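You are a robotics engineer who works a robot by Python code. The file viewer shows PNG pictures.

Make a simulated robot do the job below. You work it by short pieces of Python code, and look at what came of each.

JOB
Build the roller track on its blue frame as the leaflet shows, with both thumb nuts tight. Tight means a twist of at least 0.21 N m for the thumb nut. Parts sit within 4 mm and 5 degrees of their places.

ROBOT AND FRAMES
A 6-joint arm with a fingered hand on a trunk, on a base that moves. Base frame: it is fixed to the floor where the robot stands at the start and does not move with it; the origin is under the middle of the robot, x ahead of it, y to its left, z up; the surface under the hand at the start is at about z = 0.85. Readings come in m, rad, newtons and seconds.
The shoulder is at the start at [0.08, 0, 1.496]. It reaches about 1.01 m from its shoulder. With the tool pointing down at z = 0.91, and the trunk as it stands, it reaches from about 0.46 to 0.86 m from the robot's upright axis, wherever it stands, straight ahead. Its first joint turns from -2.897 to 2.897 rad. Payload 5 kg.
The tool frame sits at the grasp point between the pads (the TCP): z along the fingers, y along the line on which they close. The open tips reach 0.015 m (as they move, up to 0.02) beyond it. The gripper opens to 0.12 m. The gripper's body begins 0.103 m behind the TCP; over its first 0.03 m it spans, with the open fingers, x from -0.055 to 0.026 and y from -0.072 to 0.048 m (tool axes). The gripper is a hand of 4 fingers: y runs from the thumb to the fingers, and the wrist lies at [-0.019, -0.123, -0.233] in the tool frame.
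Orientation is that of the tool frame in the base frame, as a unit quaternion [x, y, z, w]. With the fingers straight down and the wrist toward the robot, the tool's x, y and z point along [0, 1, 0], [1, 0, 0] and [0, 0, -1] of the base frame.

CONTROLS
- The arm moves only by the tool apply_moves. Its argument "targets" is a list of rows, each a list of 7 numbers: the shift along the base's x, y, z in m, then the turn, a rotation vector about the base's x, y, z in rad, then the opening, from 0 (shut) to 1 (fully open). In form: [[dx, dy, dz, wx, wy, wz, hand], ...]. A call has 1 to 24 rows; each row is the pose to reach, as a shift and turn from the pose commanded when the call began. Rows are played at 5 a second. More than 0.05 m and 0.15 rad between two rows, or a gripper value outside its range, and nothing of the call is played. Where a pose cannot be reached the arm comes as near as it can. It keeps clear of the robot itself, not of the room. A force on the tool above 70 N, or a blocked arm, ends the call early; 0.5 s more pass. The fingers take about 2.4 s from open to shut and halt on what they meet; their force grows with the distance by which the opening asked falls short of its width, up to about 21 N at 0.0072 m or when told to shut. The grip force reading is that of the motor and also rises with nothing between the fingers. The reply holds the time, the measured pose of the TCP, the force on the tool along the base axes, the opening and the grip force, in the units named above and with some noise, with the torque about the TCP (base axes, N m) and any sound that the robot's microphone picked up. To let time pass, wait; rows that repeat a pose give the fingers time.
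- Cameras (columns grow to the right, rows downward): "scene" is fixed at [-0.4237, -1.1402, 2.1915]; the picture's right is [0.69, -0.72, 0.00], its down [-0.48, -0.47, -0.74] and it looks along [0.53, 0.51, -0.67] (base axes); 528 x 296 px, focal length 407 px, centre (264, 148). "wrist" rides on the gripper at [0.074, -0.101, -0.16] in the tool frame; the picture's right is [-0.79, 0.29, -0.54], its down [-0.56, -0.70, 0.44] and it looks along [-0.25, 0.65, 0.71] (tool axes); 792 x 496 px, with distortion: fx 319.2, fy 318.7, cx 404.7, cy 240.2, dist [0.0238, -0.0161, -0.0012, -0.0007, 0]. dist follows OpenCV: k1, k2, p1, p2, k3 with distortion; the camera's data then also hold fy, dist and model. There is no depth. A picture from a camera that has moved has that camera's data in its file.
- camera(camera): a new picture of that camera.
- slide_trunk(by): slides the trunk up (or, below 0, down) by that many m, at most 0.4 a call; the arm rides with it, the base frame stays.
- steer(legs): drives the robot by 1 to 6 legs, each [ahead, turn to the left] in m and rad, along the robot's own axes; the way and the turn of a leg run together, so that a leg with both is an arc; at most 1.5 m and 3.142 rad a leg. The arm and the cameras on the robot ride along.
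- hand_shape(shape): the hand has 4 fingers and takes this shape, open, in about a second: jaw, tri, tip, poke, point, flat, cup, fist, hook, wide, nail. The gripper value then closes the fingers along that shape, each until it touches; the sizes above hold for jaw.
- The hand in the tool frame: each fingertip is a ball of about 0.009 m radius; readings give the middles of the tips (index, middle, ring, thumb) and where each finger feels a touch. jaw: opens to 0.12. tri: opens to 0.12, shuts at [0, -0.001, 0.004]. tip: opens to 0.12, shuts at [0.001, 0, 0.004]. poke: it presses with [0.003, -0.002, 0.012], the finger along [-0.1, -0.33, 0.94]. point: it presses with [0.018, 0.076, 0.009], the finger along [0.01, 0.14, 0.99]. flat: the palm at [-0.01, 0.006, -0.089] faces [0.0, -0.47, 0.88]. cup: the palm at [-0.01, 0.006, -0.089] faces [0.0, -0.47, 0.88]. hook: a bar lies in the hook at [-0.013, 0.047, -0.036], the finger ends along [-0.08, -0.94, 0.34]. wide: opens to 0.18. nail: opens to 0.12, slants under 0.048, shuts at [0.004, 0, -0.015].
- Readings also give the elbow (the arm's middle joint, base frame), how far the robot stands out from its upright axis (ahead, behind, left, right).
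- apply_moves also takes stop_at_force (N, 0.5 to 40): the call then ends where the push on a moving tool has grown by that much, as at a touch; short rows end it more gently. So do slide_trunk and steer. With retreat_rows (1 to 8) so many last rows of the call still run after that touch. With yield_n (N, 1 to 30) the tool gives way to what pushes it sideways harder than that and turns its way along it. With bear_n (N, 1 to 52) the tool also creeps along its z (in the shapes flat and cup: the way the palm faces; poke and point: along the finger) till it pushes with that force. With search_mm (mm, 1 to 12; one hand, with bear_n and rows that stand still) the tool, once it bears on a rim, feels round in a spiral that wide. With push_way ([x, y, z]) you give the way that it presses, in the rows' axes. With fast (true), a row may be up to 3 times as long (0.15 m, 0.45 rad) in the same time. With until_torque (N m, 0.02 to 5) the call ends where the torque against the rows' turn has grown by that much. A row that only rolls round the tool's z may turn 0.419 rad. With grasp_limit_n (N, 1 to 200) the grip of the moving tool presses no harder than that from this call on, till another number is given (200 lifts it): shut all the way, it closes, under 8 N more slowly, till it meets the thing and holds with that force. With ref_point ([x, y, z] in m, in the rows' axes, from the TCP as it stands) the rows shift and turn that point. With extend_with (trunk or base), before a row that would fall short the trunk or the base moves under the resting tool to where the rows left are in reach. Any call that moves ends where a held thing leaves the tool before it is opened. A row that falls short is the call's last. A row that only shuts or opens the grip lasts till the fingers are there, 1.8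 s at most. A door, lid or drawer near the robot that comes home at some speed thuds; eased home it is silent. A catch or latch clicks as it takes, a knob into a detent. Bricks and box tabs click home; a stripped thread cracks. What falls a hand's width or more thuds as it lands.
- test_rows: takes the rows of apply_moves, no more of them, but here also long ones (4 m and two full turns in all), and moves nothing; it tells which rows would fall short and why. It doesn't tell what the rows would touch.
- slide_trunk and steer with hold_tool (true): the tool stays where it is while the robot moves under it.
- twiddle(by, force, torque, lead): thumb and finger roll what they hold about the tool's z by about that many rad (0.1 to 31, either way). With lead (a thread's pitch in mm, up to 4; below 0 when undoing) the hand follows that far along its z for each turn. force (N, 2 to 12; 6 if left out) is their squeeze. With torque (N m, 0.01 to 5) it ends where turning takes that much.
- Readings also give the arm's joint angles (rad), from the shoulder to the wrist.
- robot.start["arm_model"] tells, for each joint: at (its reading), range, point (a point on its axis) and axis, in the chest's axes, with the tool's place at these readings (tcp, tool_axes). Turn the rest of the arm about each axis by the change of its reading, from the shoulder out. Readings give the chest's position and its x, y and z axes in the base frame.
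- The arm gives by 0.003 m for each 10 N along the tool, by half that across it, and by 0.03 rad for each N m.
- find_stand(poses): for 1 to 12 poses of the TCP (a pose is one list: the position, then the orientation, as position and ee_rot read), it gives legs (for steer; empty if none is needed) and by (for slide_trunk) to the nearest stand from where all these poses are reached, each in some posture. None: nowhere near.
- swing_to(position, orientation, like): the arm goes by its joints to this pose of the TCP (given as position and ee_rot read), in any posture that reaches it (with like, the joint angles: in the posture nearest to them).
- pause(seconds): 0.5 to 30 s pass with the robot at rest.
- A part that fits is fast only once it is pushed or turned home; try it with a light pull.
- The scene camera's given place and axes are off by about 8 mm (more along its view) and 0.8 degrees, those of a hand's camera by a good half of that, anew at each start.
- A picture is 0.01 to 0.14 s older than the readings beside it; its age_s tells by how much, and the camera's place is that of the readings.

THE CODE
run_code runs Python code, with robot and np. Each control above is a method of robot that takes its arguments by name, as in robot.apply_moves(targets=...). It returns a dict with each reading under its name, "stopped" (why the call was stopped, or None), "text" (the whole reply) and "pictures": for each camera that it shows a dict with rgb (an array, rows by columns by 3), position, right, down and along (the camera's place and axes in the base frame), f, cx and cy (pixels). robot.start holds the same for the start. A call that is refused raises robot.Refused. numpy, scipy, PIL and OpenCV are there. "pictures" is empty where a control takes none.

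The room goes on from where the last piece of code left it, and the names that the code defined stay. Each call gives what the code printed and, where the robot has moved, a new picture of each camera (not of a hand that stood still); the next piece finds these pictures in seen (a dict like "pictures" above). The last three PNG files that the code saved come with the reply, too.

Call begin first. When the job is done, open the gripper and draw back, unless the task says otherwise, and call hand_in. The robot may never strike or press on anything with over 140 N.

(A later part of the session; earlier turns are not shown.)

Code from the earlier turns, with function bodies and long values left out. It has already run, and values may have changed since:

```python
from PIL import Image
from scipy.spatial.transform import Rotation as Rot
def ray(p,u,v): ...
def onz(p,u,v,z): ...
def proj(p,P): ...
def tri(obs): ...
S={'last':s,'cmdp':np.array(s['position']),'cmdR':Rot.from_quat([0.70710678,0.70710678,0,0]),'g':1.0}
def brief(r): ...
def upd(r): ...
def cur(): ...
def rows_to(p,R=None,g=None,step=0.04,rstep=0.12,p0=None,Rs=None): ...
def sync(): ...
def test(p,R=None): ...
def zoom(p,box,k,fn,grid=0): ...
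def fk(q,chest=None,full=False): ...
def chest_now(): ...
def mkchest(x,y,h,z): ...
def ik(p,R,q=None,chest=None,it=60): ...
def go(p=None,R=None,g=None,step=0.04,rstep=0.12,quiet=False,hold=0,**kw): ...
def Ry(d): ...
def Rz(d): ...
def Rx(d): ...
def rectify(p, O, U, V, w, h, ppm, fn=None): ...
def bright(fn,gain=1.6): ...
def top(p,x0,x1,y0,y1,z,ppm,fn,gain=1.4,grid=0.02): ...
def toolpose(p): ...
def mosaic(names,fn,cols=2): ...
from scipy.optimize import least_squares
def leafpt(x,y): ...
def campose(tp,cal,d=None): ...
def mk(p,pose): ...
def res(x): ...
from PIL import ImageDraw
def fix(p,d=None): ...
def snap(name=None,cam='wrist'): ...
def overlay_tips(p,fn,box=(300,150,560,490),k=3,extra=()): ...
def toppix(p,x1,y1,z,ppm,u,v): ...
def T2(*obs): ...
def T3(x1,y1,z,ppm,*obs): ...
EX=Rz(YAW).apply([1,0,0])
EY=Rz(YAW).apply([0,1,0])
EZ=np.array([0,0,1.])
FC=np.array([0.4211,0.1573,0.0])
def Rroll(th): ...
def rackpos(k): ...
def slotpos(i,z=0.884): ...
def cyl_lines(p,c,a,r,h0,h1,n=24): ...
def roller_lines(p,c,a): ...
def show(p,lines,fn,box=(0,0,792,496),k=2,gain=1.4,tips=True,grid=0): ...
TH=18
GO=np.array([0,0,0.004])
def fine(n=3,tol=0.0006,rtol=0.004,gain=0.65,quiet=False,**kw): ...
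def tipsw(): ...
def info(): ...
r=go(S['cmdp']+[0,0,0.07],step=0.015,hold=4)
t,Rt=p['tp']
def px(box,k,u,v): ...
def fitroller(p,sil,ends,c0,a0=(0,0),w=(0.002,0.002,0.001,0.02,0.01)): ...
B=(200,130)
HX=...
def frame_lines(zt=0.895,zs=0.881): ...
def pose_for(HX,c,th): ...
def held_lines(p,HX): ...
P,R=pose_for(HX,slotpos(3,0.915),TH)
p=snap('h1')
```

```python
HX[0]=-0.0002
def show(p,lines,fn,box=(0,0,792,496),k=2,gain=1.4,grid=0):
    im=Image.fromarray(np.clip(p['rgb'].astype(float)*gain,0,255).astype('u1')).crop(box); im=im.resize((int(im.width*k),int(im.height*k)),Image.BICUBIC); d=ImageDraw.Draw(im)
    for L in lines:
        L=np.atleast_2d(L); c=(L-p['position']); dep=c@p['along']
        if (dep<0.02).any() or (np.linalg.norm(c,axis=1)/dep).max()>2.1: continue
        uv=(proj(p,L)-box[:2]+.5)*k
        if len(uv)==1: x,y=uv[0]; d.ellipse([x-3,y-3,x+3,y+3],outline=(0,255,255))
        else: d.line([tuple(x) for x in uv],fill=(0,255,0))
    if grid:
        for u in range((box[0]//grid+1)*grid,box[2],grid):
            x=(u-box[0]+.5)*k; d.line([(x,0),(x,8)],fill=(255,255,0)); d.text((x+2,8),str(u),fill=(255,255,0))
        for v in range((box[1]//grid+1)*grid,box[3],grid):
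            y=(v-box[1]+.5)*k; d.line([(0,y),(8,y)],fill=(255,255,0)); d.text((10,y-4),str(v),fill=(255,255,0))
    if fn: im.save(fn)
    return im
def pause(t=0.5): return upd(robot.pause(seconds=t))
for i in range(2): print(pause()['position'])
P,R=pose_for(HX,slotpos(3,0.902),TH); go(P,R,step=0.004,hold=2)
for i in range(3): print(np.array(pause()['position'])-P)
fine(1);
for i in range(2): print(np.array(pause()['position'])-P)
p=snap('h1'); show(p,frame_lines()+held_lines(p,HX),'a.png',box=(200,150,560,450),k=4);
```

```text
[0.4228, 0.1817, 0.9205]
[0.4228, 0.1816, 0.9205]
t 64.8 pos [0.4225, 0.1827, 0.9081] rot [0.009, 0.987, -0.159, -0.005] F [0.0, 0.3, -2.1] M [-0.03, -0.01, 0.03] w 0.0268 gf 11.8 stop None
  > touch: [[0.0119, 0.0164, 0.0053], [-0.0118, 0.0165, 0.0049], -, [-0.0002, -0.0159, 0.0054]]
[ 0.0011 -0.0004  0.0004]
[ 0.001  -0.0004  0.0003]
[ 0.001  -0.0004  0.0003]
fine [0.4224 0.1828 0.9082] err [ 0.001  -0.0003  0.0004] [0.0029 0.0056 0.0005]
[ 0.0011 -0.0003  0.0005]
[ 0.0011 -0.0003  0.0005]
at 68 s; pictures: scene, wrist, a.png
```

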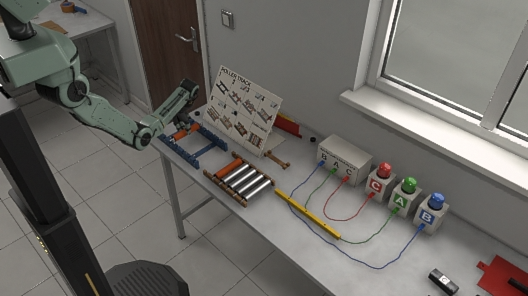

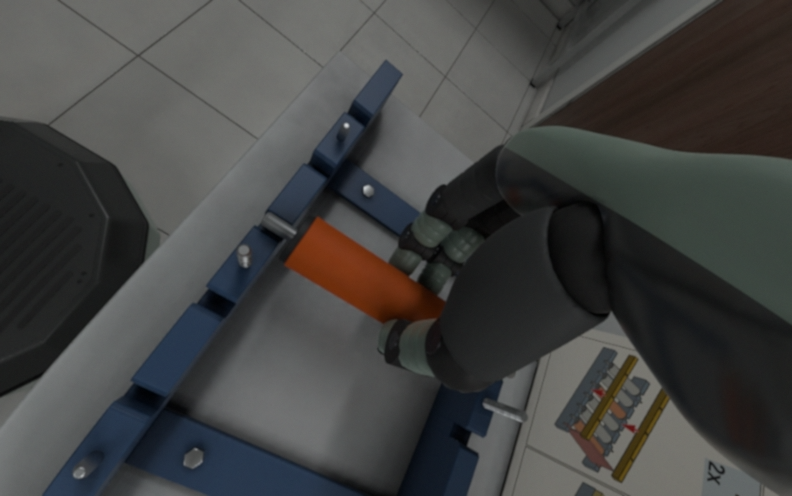

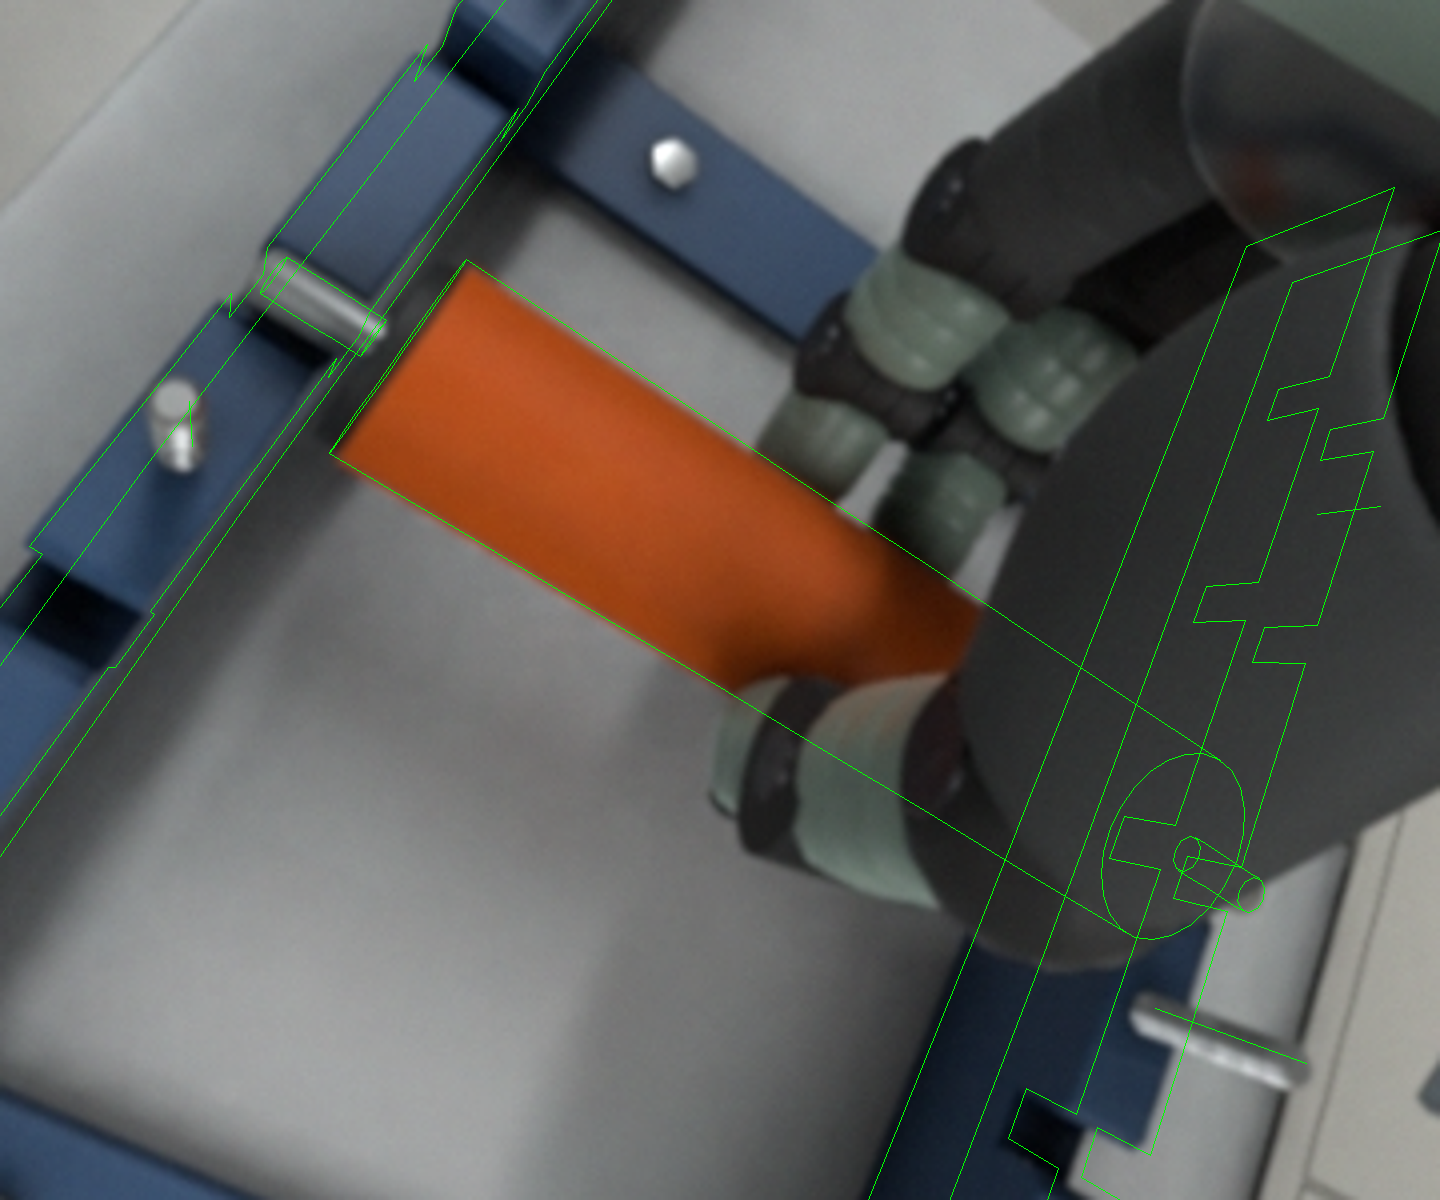

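```python
def held_c(HX):
    t,Rt=cur(); return t+Rt.apply(HX[:3])
def fcoord(P):
    d=np.array(P)-FC; return np.stack([d@EX,d@EY,d@EZ],-1)
P,R=pose_for(HX,slotpos(3,0.880)-EX*0.0005,TH); go(P,R,step=0.003,stop_at_force=4); print(fcoord(held_c(HX))); r=pause(1); info()
p=snap('h1'); show(p,frame_lines()+held_lines(p,HX),'a.png',box=(200,150,560,450),k=4);
```

```text
STOP stopped in row 8: the force on the tool changed by as much as was asked; the commanded pose now lies on the row's line, as far along as the tool got []
t 70.1 pos [0.4217, 0.1845, 0.893] rot [0.008, 0.988, -0.155, -0.008] F [0.7, 0.9, -1.5] M [-0.01, 0.01, -0.03] w 0.0268 gf 11.9 stop stopped in row 8: the force on the tool changed by as much as was asked; the commanded pose now lies on the row's line, as far along as the tool got
  > touch: [[0.0109, 0.0154, 0.0045], [-0.0124, 0.0146, 0.0047], -, [-0.0003, -0.0157, 0.0046]]
[0.0002 0.0254 0.8872]
clock: 71.1
position: [0.4214, 0.1841, 0.893]
ee_rot: [0.008, 0.988, -0.155, -0.008]
contact_force: [0.9, 0.6, -0.1]
mean force: [0.9, 0.56, 0.33]
moment: [-0.01, -0.01, -0.05]
width: 0.0268
grip_force: 12.2
shape: tri
fingertips: [[0.0116, 0.0214, 0.0047], [-0.0127, 0.0222, 0.0053], [-0.0334, -0.005, -0.0768], [-0.0004, -0.024, 0.0035]]
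touch: [[0.011, 0.015, 0.0052], [-0.0125, 0.015, 0.0044], -, [-0.0001, -0.0165, 0.0052]]
at 71 s; pictures: scene, wrist, a.png
```

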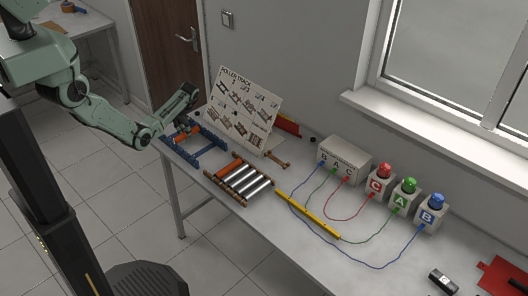

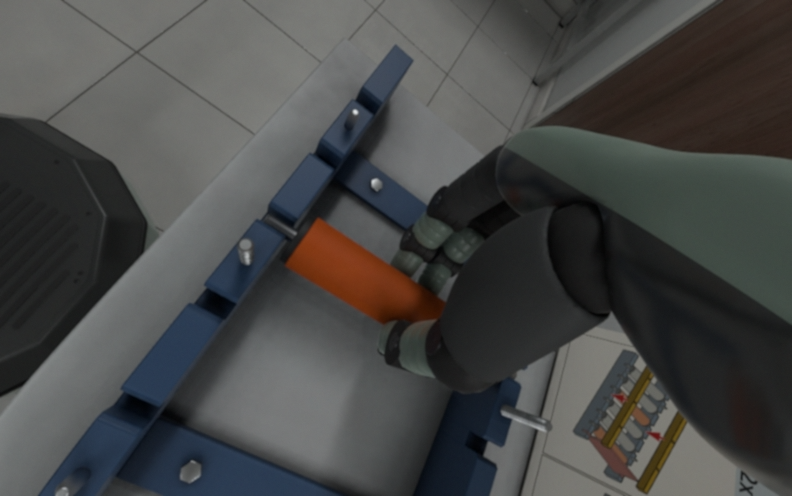

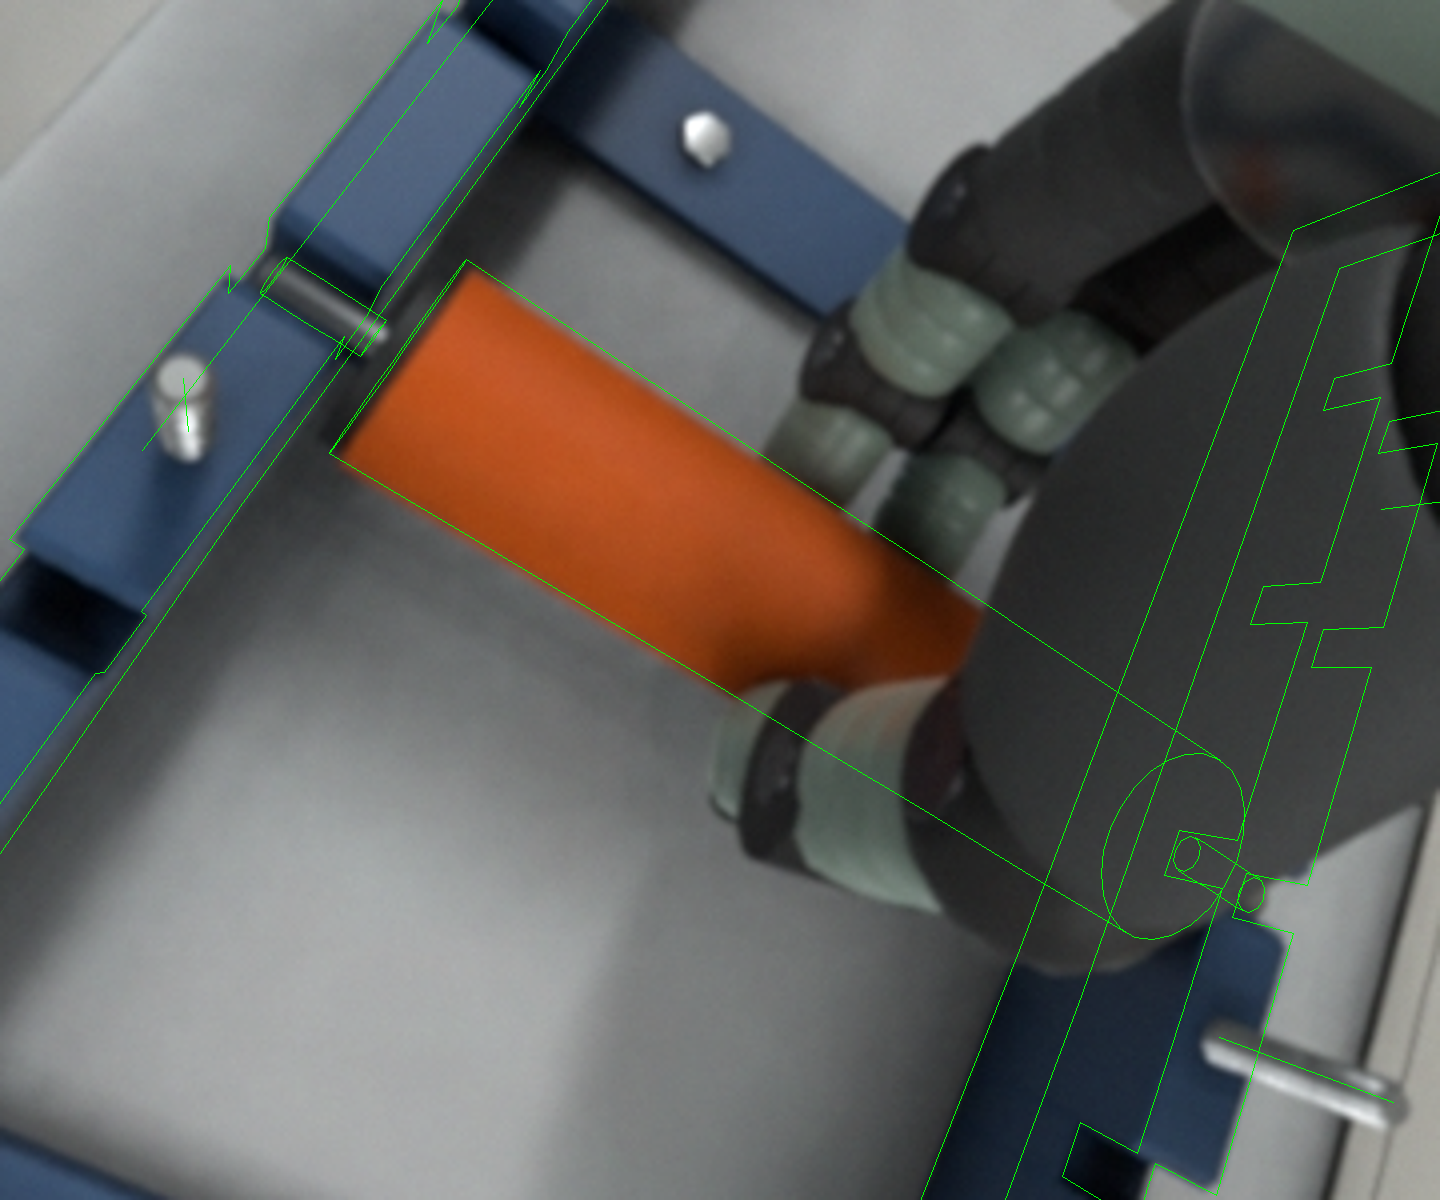

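```python
r=go(g=0.33,hold=2); 
go(S['cmdp']+[0,0,0.03],step=0.008,quiet=True); go(S['cmdp']+[0,0.03,0.06],hold=3)
p=snap('h2'); show(p,roller_lines(p,slotpos(3,0.886),EX),'a.png',box=(100,150,600,496),k=3);
```

```text
t 72.7 pos [0.4205, 0.1844, 0.8917] rot [0.008, 0.988, -0.155, -0.009] F [-0.1, 0.4, 0.3] M [-0.01, 0.01, 0.03] w 0.039 gf 0.0 stop None
 DEV [-0.0018 -0.0017 -0.0019] [ 0. -0.  0.]
t 75.1 pos [0.4172, 0.2129, 0.9799] rot [0.008, 0.988, -0.155, -0.008] F [0.0, 0.5, 0.5] M [-0.01, -0.03, -0.01] w 0.039 gf 0.1 stop None
 DEV [-0.0045 -0.0016 -0.0031] [ 0. -0.  0.]
at 75 s; pictures: scene, wrist, a.png
```

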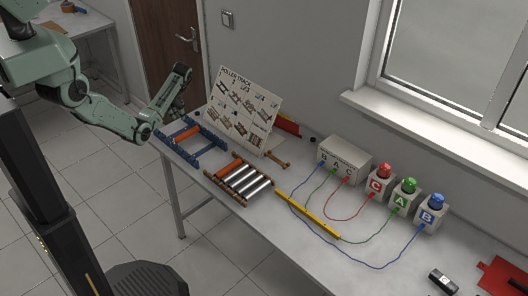

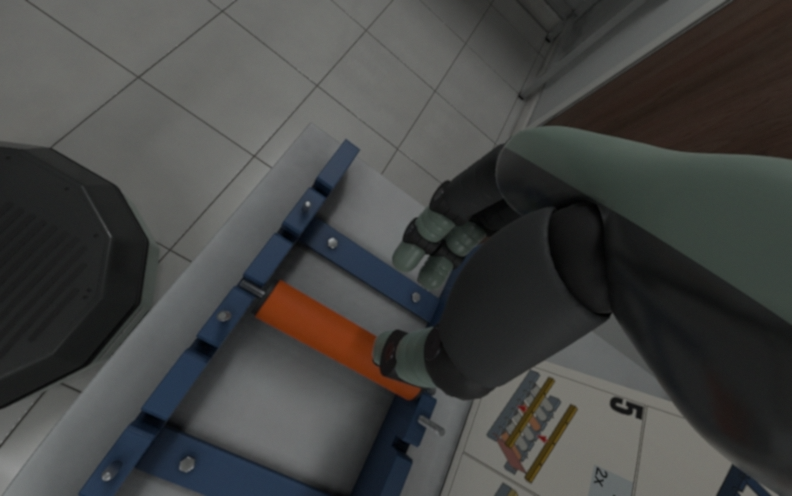

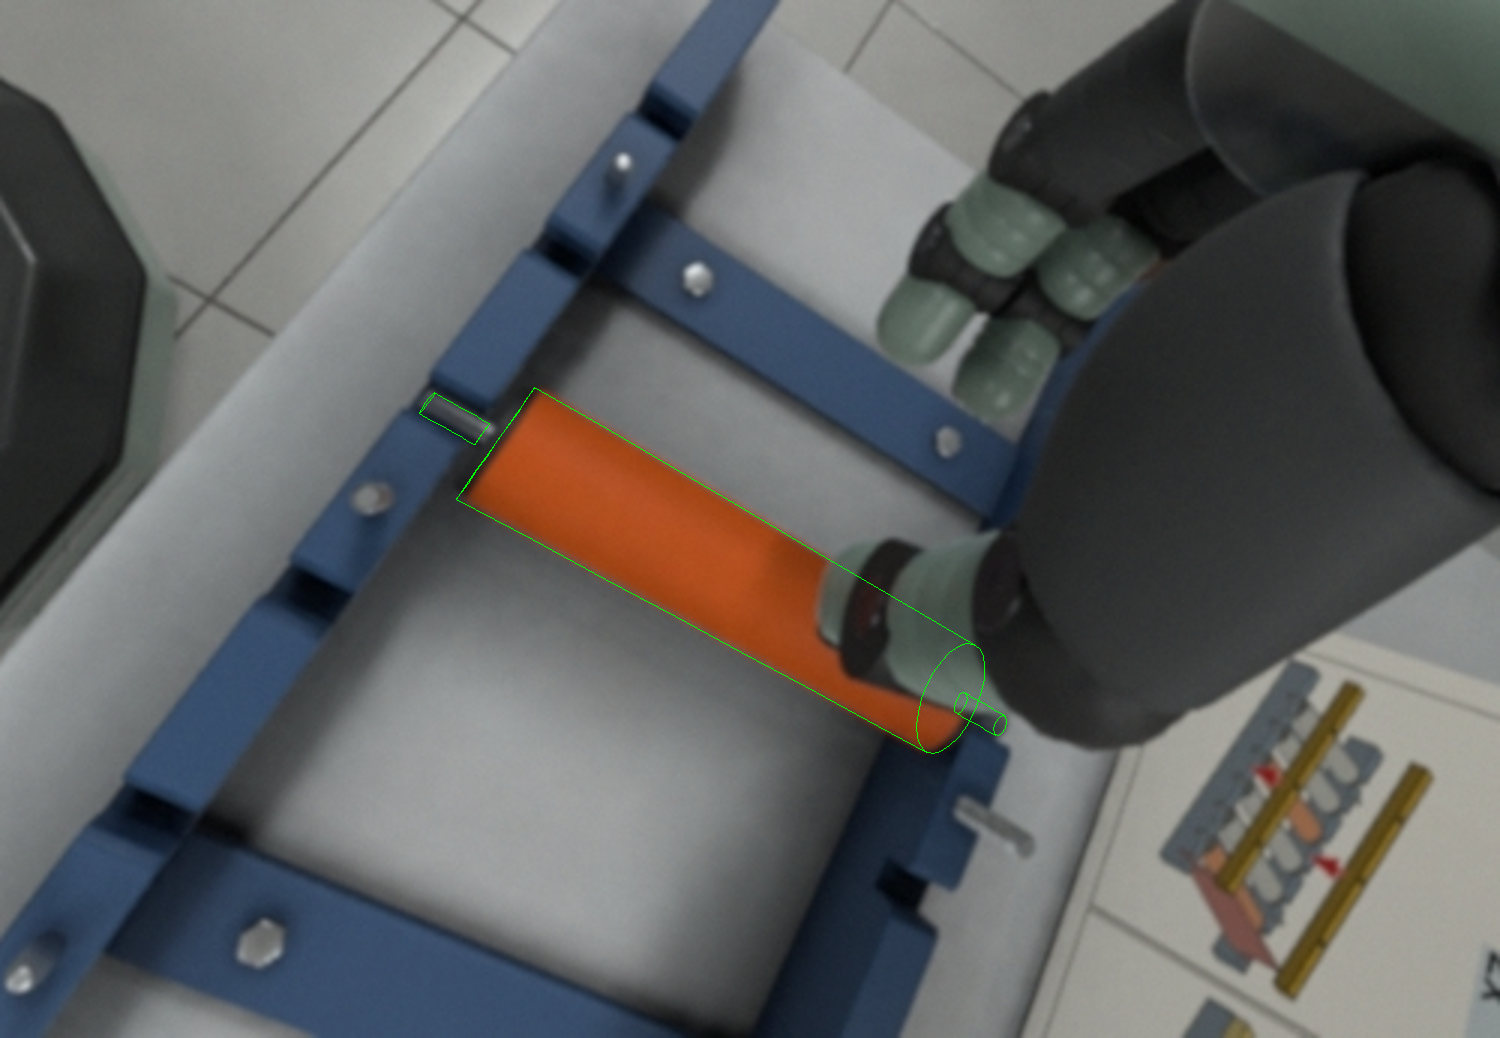

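```python
def pick_hover(k,th=TH):
    R=Rroll(th); P=rackpos(k)-R.apply(GO)+EY*0.003
    go([P[0],P[1],max(S['cmdp'][2],0.96)],R,g=0.30,quiet=True)
    go(P+[0,0,0.05],hold=2,quiet=True); fine(2,gain=0.8,quiet=True)
    go(P+[0,0,0.025],step=0.01,hold=2,quiet=True); fine(2)
    p=snap('ph'); return p
def pick_down(k,th=TH):
    R=Rroll(th); P=rackpos(k)-R.apply(GO)+EY*0.003
    go(P+[0,0,0.001],R,step=0.003,stop_at_force=4); pause(); sync(); S['cmdR']=R
    print(tipsw()[[0,1,3]]-rackpos(k))
def pick_close(k):
    go(g=0.0,hold=2,grasp_limit_n=12); t,Rt=cur()
    hx=np.r_[Rt.inv().apply(rackpos(k)-t),0,0]; a=Rt.inv().apply(-EX); hx[3:]=a[1:]/a[0]; print('hx from rack',hx)
    go(S['cmdp']+[0,0,0.016],step=0.003,quiet=True)
    go([*S['cmdp'][:2],0.965],step=0.015,hold=4); print(S['last']['mean force'],S['last']['fingertips'])
    return hx
p=pick_hover(1); show(p,sum([roller_lines(p,rackpos(k),EX) for k in (1,2)],[]),'a.png',box=(100,150,600,496),k=3)
pick_down(1)
```

```text
STOP None ['out of reach, approached as far as the arm can: row 8 (row 8: joint 5 at its end (1 is at the shoulder); short by 0.028 m and 0.0 rad)']
fine [ 0.415  -0.1264  0.8996] err [-0.0001 -0.0014 -0.0012] [0.002  0.0003 0.002 ]
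STOP stopped in row 9: the force on the tool changed by as much as was asked; the commanded pose now lies on the row's line, as far along as the tool got []
t 85.0 pos [0.416, -0.124, 0.8771] rot [0.009, 0.987, -0.157, -0.002] F [-0.5, 1.6, 0.8] M [-0.07, 0.01, -0.02] w 0.0369 gf 0.1 stop stopped in row 9: the force on the tool changed by as much as was asked; the commanded pose now lies on the row's line, as far along as the tool got
  > touch: [-, -, -, [0.0027, -0.0295, 0.0087]]
[[-0.01    0.0304 -0.0072]
 [ 0.0129  0.0283 -0.0074]
 [ 0.0001 -0.022   0.0119]]
at 86 s; pictures: scene, wrist, a.png
```

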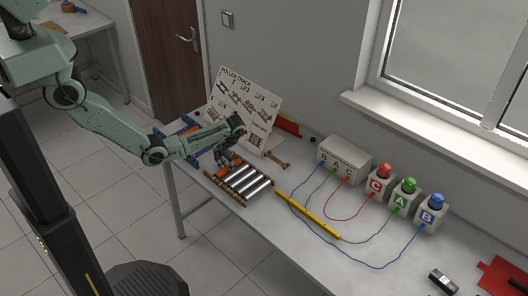

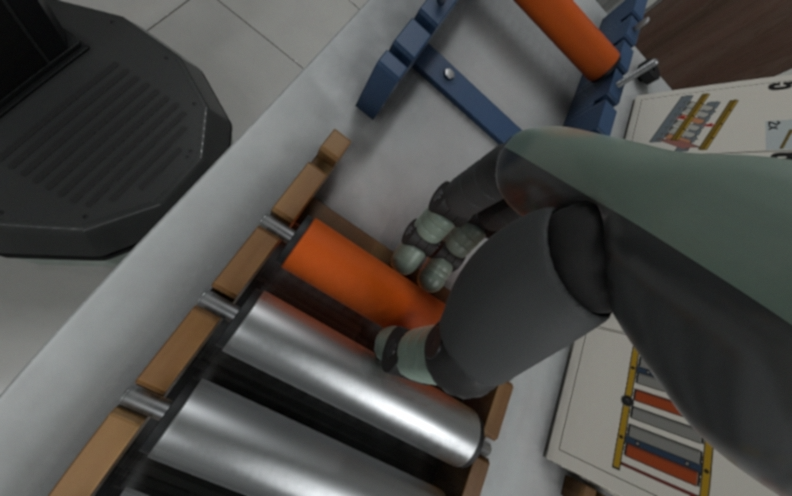

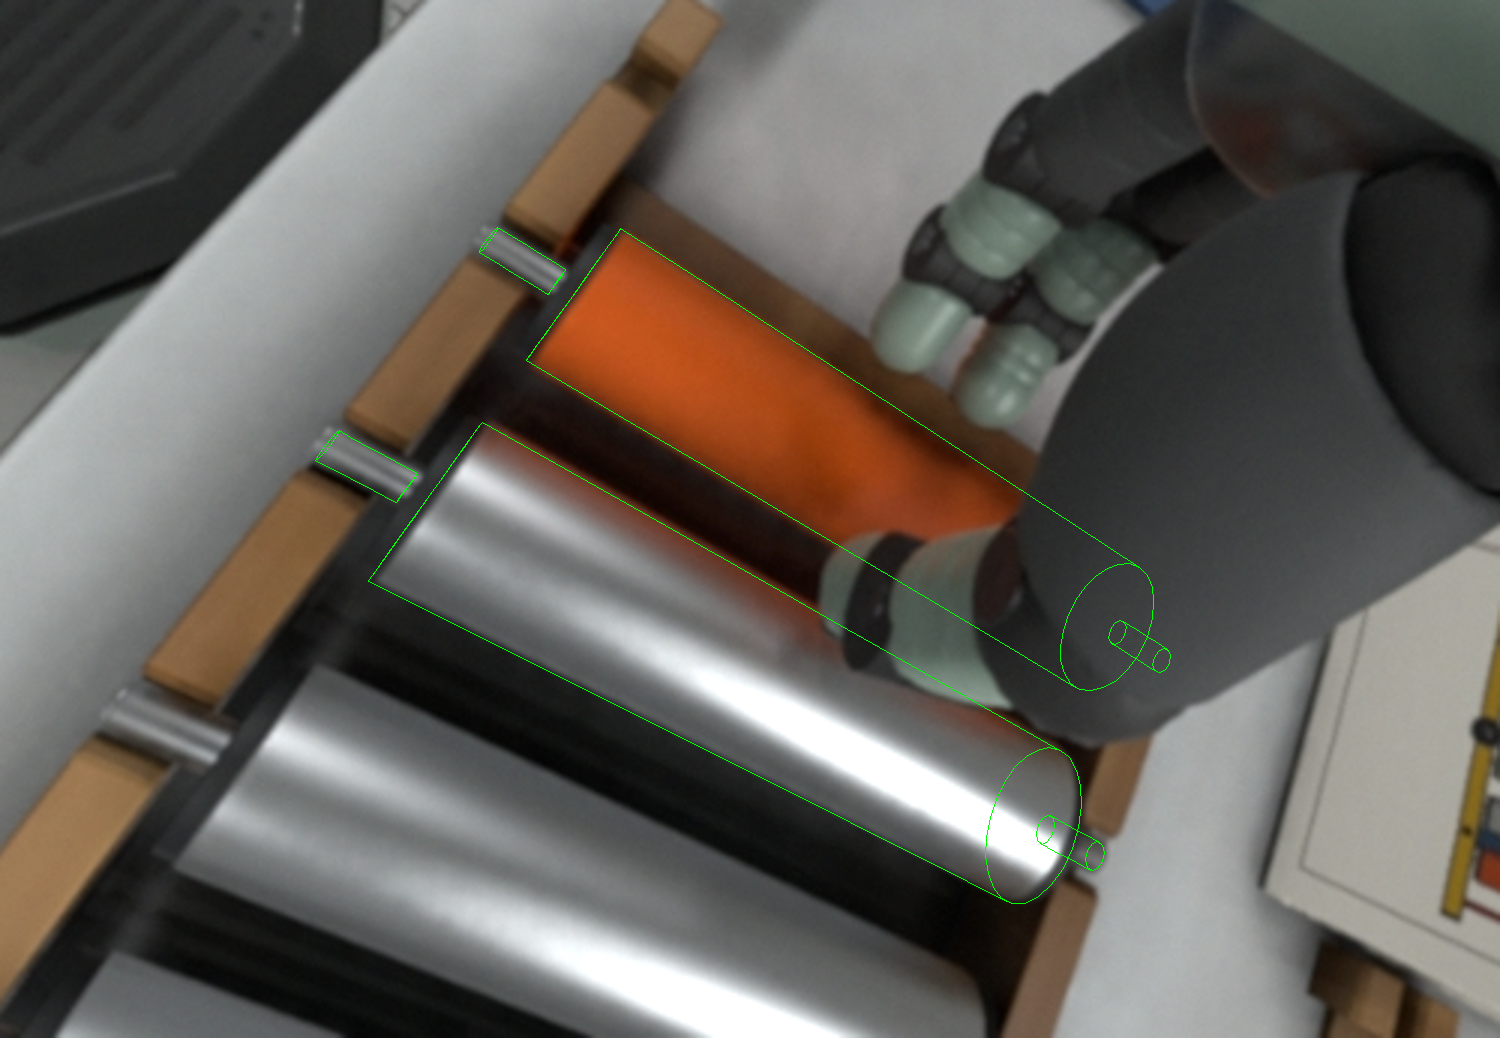

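```python
k=1
go(g=0.0,hold=2,grasp_limit_n=12); t,Rt=cur()
hx=np.r_[Rt.inv().apply(rackpos(k)-t),0,0]; a=Rt.inv().apply(-EX); hx[3:]=a[1:]/a[0]; print('hx from rack',hx)
go(S['cmdp']+[0,0,0.02],step=0.003,quiet=True)
r=upd(robot.slide_trunk(by=0.055)); pause(); sync(); info(); print(r['chest position'])
go([*S['cmdp'][:2],0.965],step=0.015,hold=4)
p=snap('g1'); HX=np.array([-0.0002,0.0,0.007,0,0.0])
show(p,held_lines(p,HX),'a.png',box=(200,130,560,450),k=4);
```

```text
t 87.3 pos [0.4154, -0.1252, 0.8766] rot [0.009, 0.987, -0.157, -0.002] F [1.2, 0.5, -0.1] M [-0.02, 0.03, -0.02] w 0.0274 gf 12.3 stop None
  > touch: [[0.0116, 0.014, 0.0041], [-0.0118, 0.014, 0.0035], -, [0.0002, -0.0182, 0.0048]]
hx from rack [ 0.0003 -0.0024  0.0056 -0.0006  0.0014]
  > touch: [[0.0108, 0.0144, 0.0051], [-0.0103, 0.0136, 0.0054], -, [-0.0003, -0.0184, 0.0049]]
clock: 90.8
position: [0.4145, -0.1252, 0.9515]
ee_rot: [0.008, 0.988, -0.157, -0.002]
contact_force: [0.4, 0.0, -1.1]
mean force: [-0.27, 0.17, -1.83]
moment: [-0.02, -0.02, 0.01]
width: 0.0258
grip_force: 12.1
shape: tri
fingertips: [[0.0111, 0.0216, 0.0051], [-0.0109, 0.021, 0.0045], [-0.0335, -0.0045, -0.0775], [0.0009, -0.0252, 0.0036]]
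touch: [[0.011, 0.0149, 0.0047], [-0.0113, 0.0139, 0.0042], -, [0.0002, -0.0181, 0.0053]]
[-0.1711, -0.0002, 1.5504]
t 92.0 pos [0.4157, -0.126, 0.9653] rot [0.008, 0.988, -0.157, -0.002] F [0.6, -0.7, -2.9] M [-0.01, 0.0, 0.0] w 0.0253 gf 11.5 stop None
  > touch: [[0.0108, 0.0134, 0.0042], [-0.0102, 0.0138, 0.0045], -, [0.0011, -0.018, 0.005]]
at 92 s; pictures: scene, wrist, a.png
```

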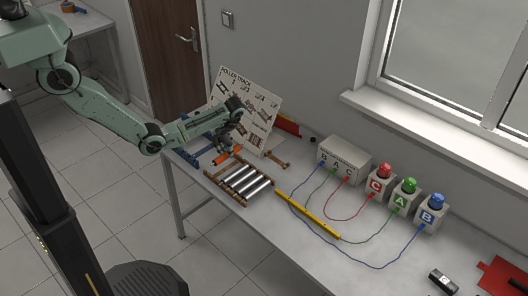

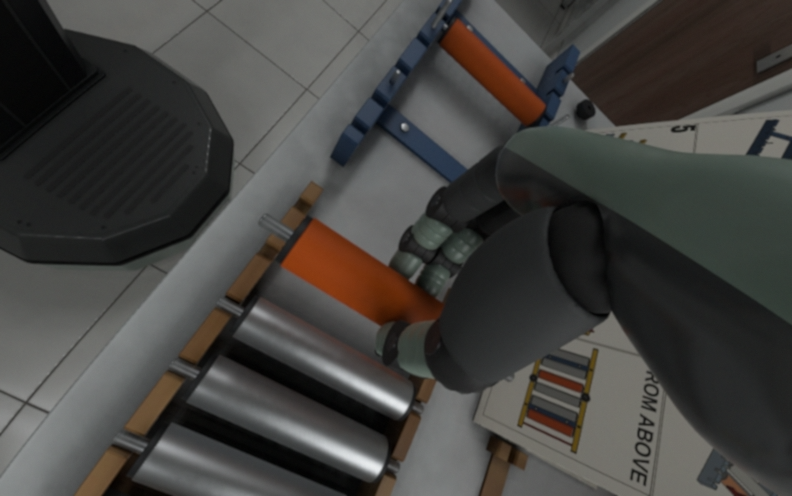

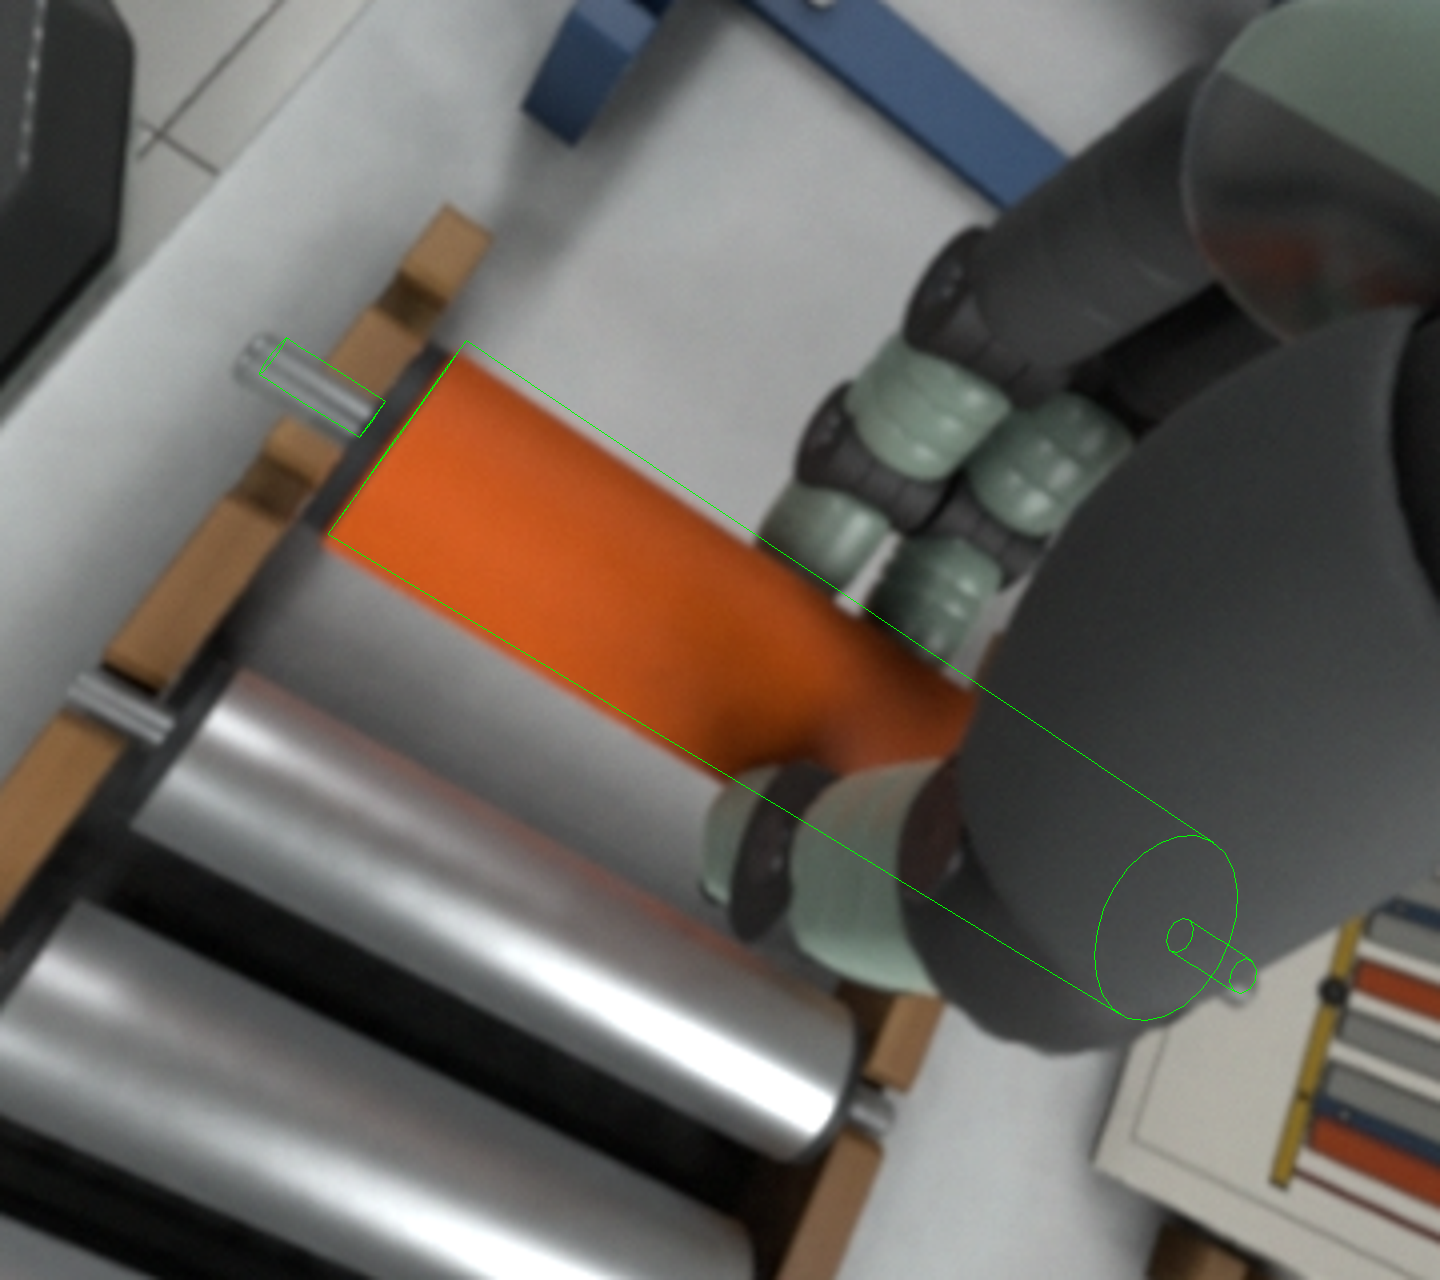

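```python
HX=fitroller(p,[px(B,4,*q) for q in [(455,350),(750,545),(972,690),(322,543),(520,658),(720,782)]],[(px(B,4,252,360),0.094),(px(B,4,1240,985),-0.094)],[0.0005,-0.002,0.0065],w=(0.002,0.002,0.0007,0.02,0.005))
def place_hover(i,HX,th=TH):
    P,R=pose_for(HX,slotpos(i,0.957),th); go(P,R,step=0.025,hold=1,quiet=True)
    assert S['ok']
    P,R=pose_for(HX,slotpos(i,0.92),th); go(P,R,step=0.012,hold=2,quiet=True); fine(2,quiet=True)
    P,R=pose_for(HX,slotpos(i,0.913),th); go(P,R,step=0.004,hold=2,quiet=True); fine(1)
    print('held',fcoord(held_c(HX)),S['last']['width'])
    p=snap('h1'); show(p,frame_lines()+held_lines(p,HX),'a.png',box=(200,150,560,450),k=4)
def place_down(i,HX,th=TH,z=0.882):
    P,R=pose_for(HX,slotpos(i,z),th); go(P,R,step=0.003,stop_at_force=4); r=pause(0.6); sync(); print('held',fcoord(held_c(HX)),r['mean force'],r['moment'])
    p=snap('h2'); show(p,frame_lines()+held_lines(p,HX),'b.png',box=(200,150,560,450),k=4)
place_hover(6,HX); place_down(6,HX)
```

```text
fit [-0.0001 -0.0008  0.0083 -0.0049 -0.0029] [-1.  -0.7  0.4 -0.6 -1.7  0.  -0.2 -1.   1.5 -0.3 -0.3  0.6  2.6 -0.2 -0.6]
  > touch: [[0.0109, 0.0139, 0.005], [-0.0115, 0.0133, 0.0053], -, [0.0023, -0.018, 0.0054]]
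 DEV [ 0.0021 -0.0005  0.0022] [-0.001  -0.0005  0.0037]
  > touch: [[0.0108, 0.0142, 0.0052], [-0.012, 0.0142, 0.0055], -, [0.0001, -0.018, 0.0048]]
  > touch: [[0.0108, 0.0142, 0.005], [-0.0116, 0.0141, 0.0054], -, [-0.0005, -0.018, 0.0046]]
fine [0.4169 0.0398 0.9194] err [-0.002  -0.0009 -0.0013] [0.003  0.0034 0.0031]
held [-0.002  -0.1209  0.9117] 0.0251
STOP stopped in row 11: the force on the tool changed by as much as was asked; the commanded pose now lies on the row's line, as far along as the tool got []
t 101.3 pos [0.42, 0.0414, 0.8932] rot [0.009, 0.988, -0.155, -0.001] F [0.3, -0.4, -0.7] M [-0.01, -0.03, -0.02] w 0.0252 gf 11.8 stop stopped in row 11: the force on the tool changed by as much as was asked; the commanded pose now lies on the row's line, as far along as the tool got
  > touch: [[0.011, 0.0128, 0.0049], [-0.012, 0.0142, 0.0047], -, [0.0, -0.0187, 0.0047]]
held [ 0.0015 -0.1193  0.8856] [0.15, -0.2, -0.81] [0.01, -0.03, -0.04]
at 102 s; pictures: scene, wrist, a.png, b.png
```

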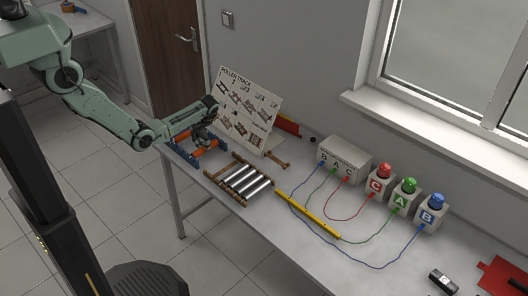

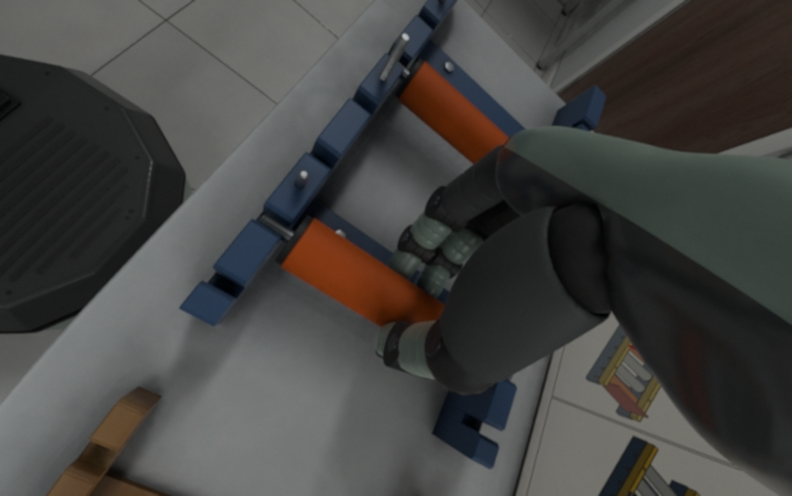

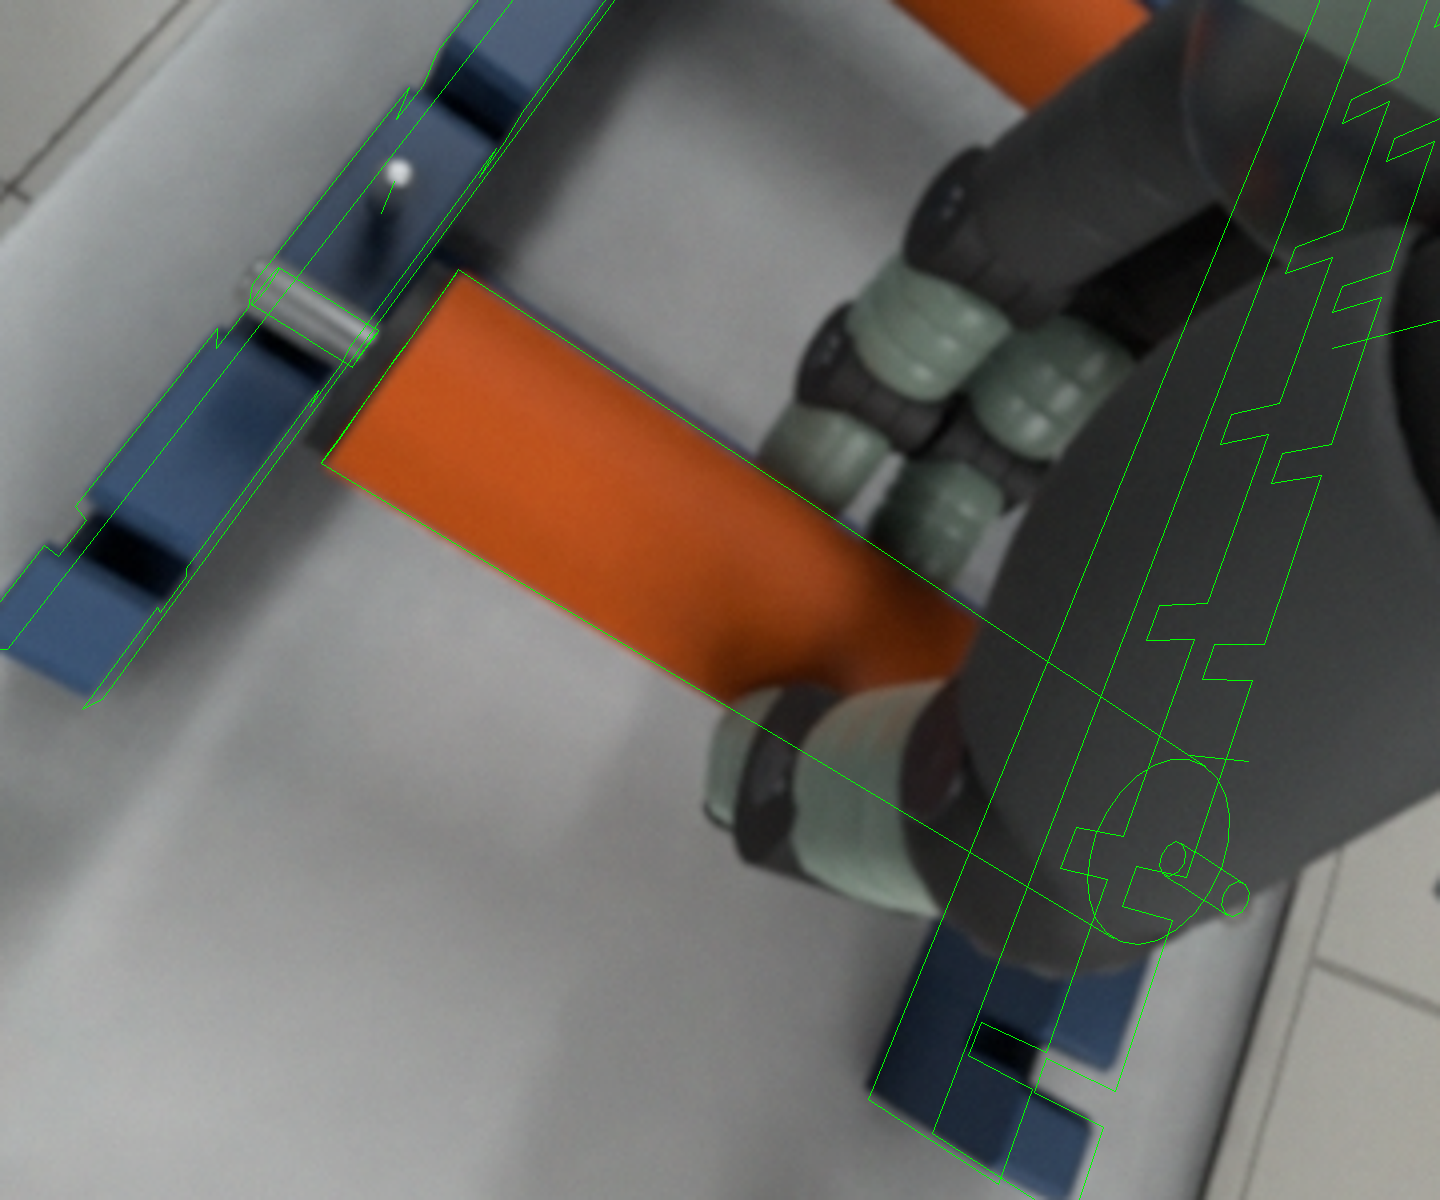

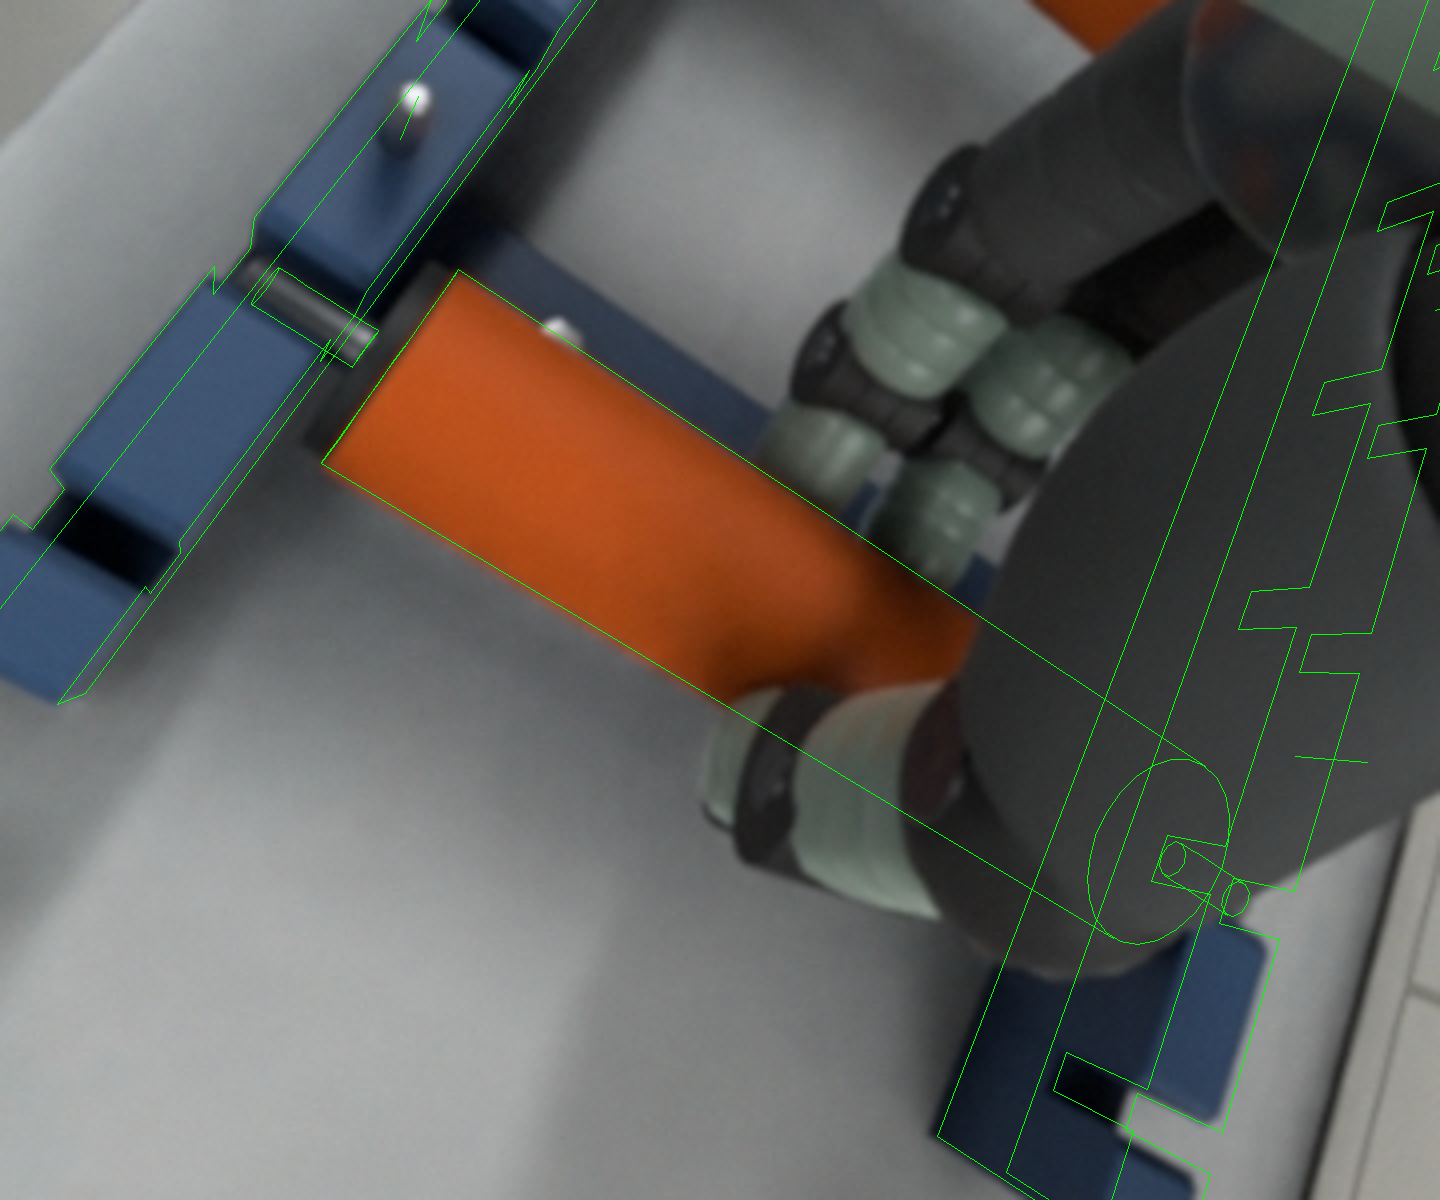

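```python
def release(g=0.31):
    go(g=g,hold=2,quiet=True); go(S['cmdp']+[0,0,0.03],step=0.008,quiet=True); go([*S['cmdp'][:2],0.96],hold=2,quiet=True)
release(); p=snap(); show(p,roller_lines(p,slotpos(6,0.886),EX),'b.png',box=(100,150,600,496),k=2)
p=pick_hover(2); pick_down(2); hx=pick_close(2)
p=snap('g1'); HX=np.array([hx[0],-0.001,0.0075,0,0.0])
show(p,held_lines(p,HX),'a.png',box=(200,130,560,450),k=4);
```

```text
DEV [-0.0033 -0.0014 -0.0037] [-0.0033 -0.0045  0.002 ]
fine [ 0.4143 -0.1696  0.9019] err [0.     0.0014 0.0011] [-0.0033 -0.0018 -0.0066]
t 114.2 pos [0.4125, -0.1704, 0.8793] rot [0.012, 0.987, -0.158, -0.001] F [0.2, 0.3, 0.7] M [0.0, -0.01, -0.03] w 0.0354 gf 0.0 stop None
  > touch: [-, -, -, [0.0043, -0.0299, 0.0125]]
 DEV [-0.0018  0.0006  0.0025] [-0.0033 -0.0018 -0.0066]
[[-0.0122  0.0291 -0.0064]
 [ 0.0092  0.0279 -0.0064]
 [-0.0027 -0.0231  0.013 ]]
t 116.2 pos [0.4123, -0.17, 0.8791] rot [0.012, 0.987, -0.158, -0.002] F [-0.7, 0.6, 0.4] M [0.02, 0.04, 0.02] w 0.0242 gf 11.6 stop None
  > touch: [[0.0111, 0.0127, 0.0073], [-0.011, 0.0126, 0.007], -, [0.0003, -0.0192, 0.0058]]
hx from rack [-0.002  -0.0027  0.0083 -0.0065  0.0023]
  > touch: [[0.0111, 0.0127, 0.0071], [-0.0116, 0.0135, 0.0069], -, [-0.0004, -0.019, 0.0057]]
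t 119.7 pos [0.4125, -0.17, 0.963] rot [0.012, 0.987, -0.157, -0.002] F [0.2, 1.7, -1.0] M [0.0, 0.0, 0.0] w 0.0236 gf 11.8 stop None
  > touch: [[0.0113, 0.0126, 0.0074], [-0.0108, 0.013, 0.0067], -, [-0.0003, -0.0179, 0.0065]]
[-0.34, -0.11, -1.52] [[0.0111, 0.02, 0.0044], [-0.0112, 0.0201, 0.0055], [-0.0346, -0.0044, -0.0773], [0.0005, -0.0252, 0.0046]]
at 120 s; pictures: scene, wrist, b.png, a.png
```

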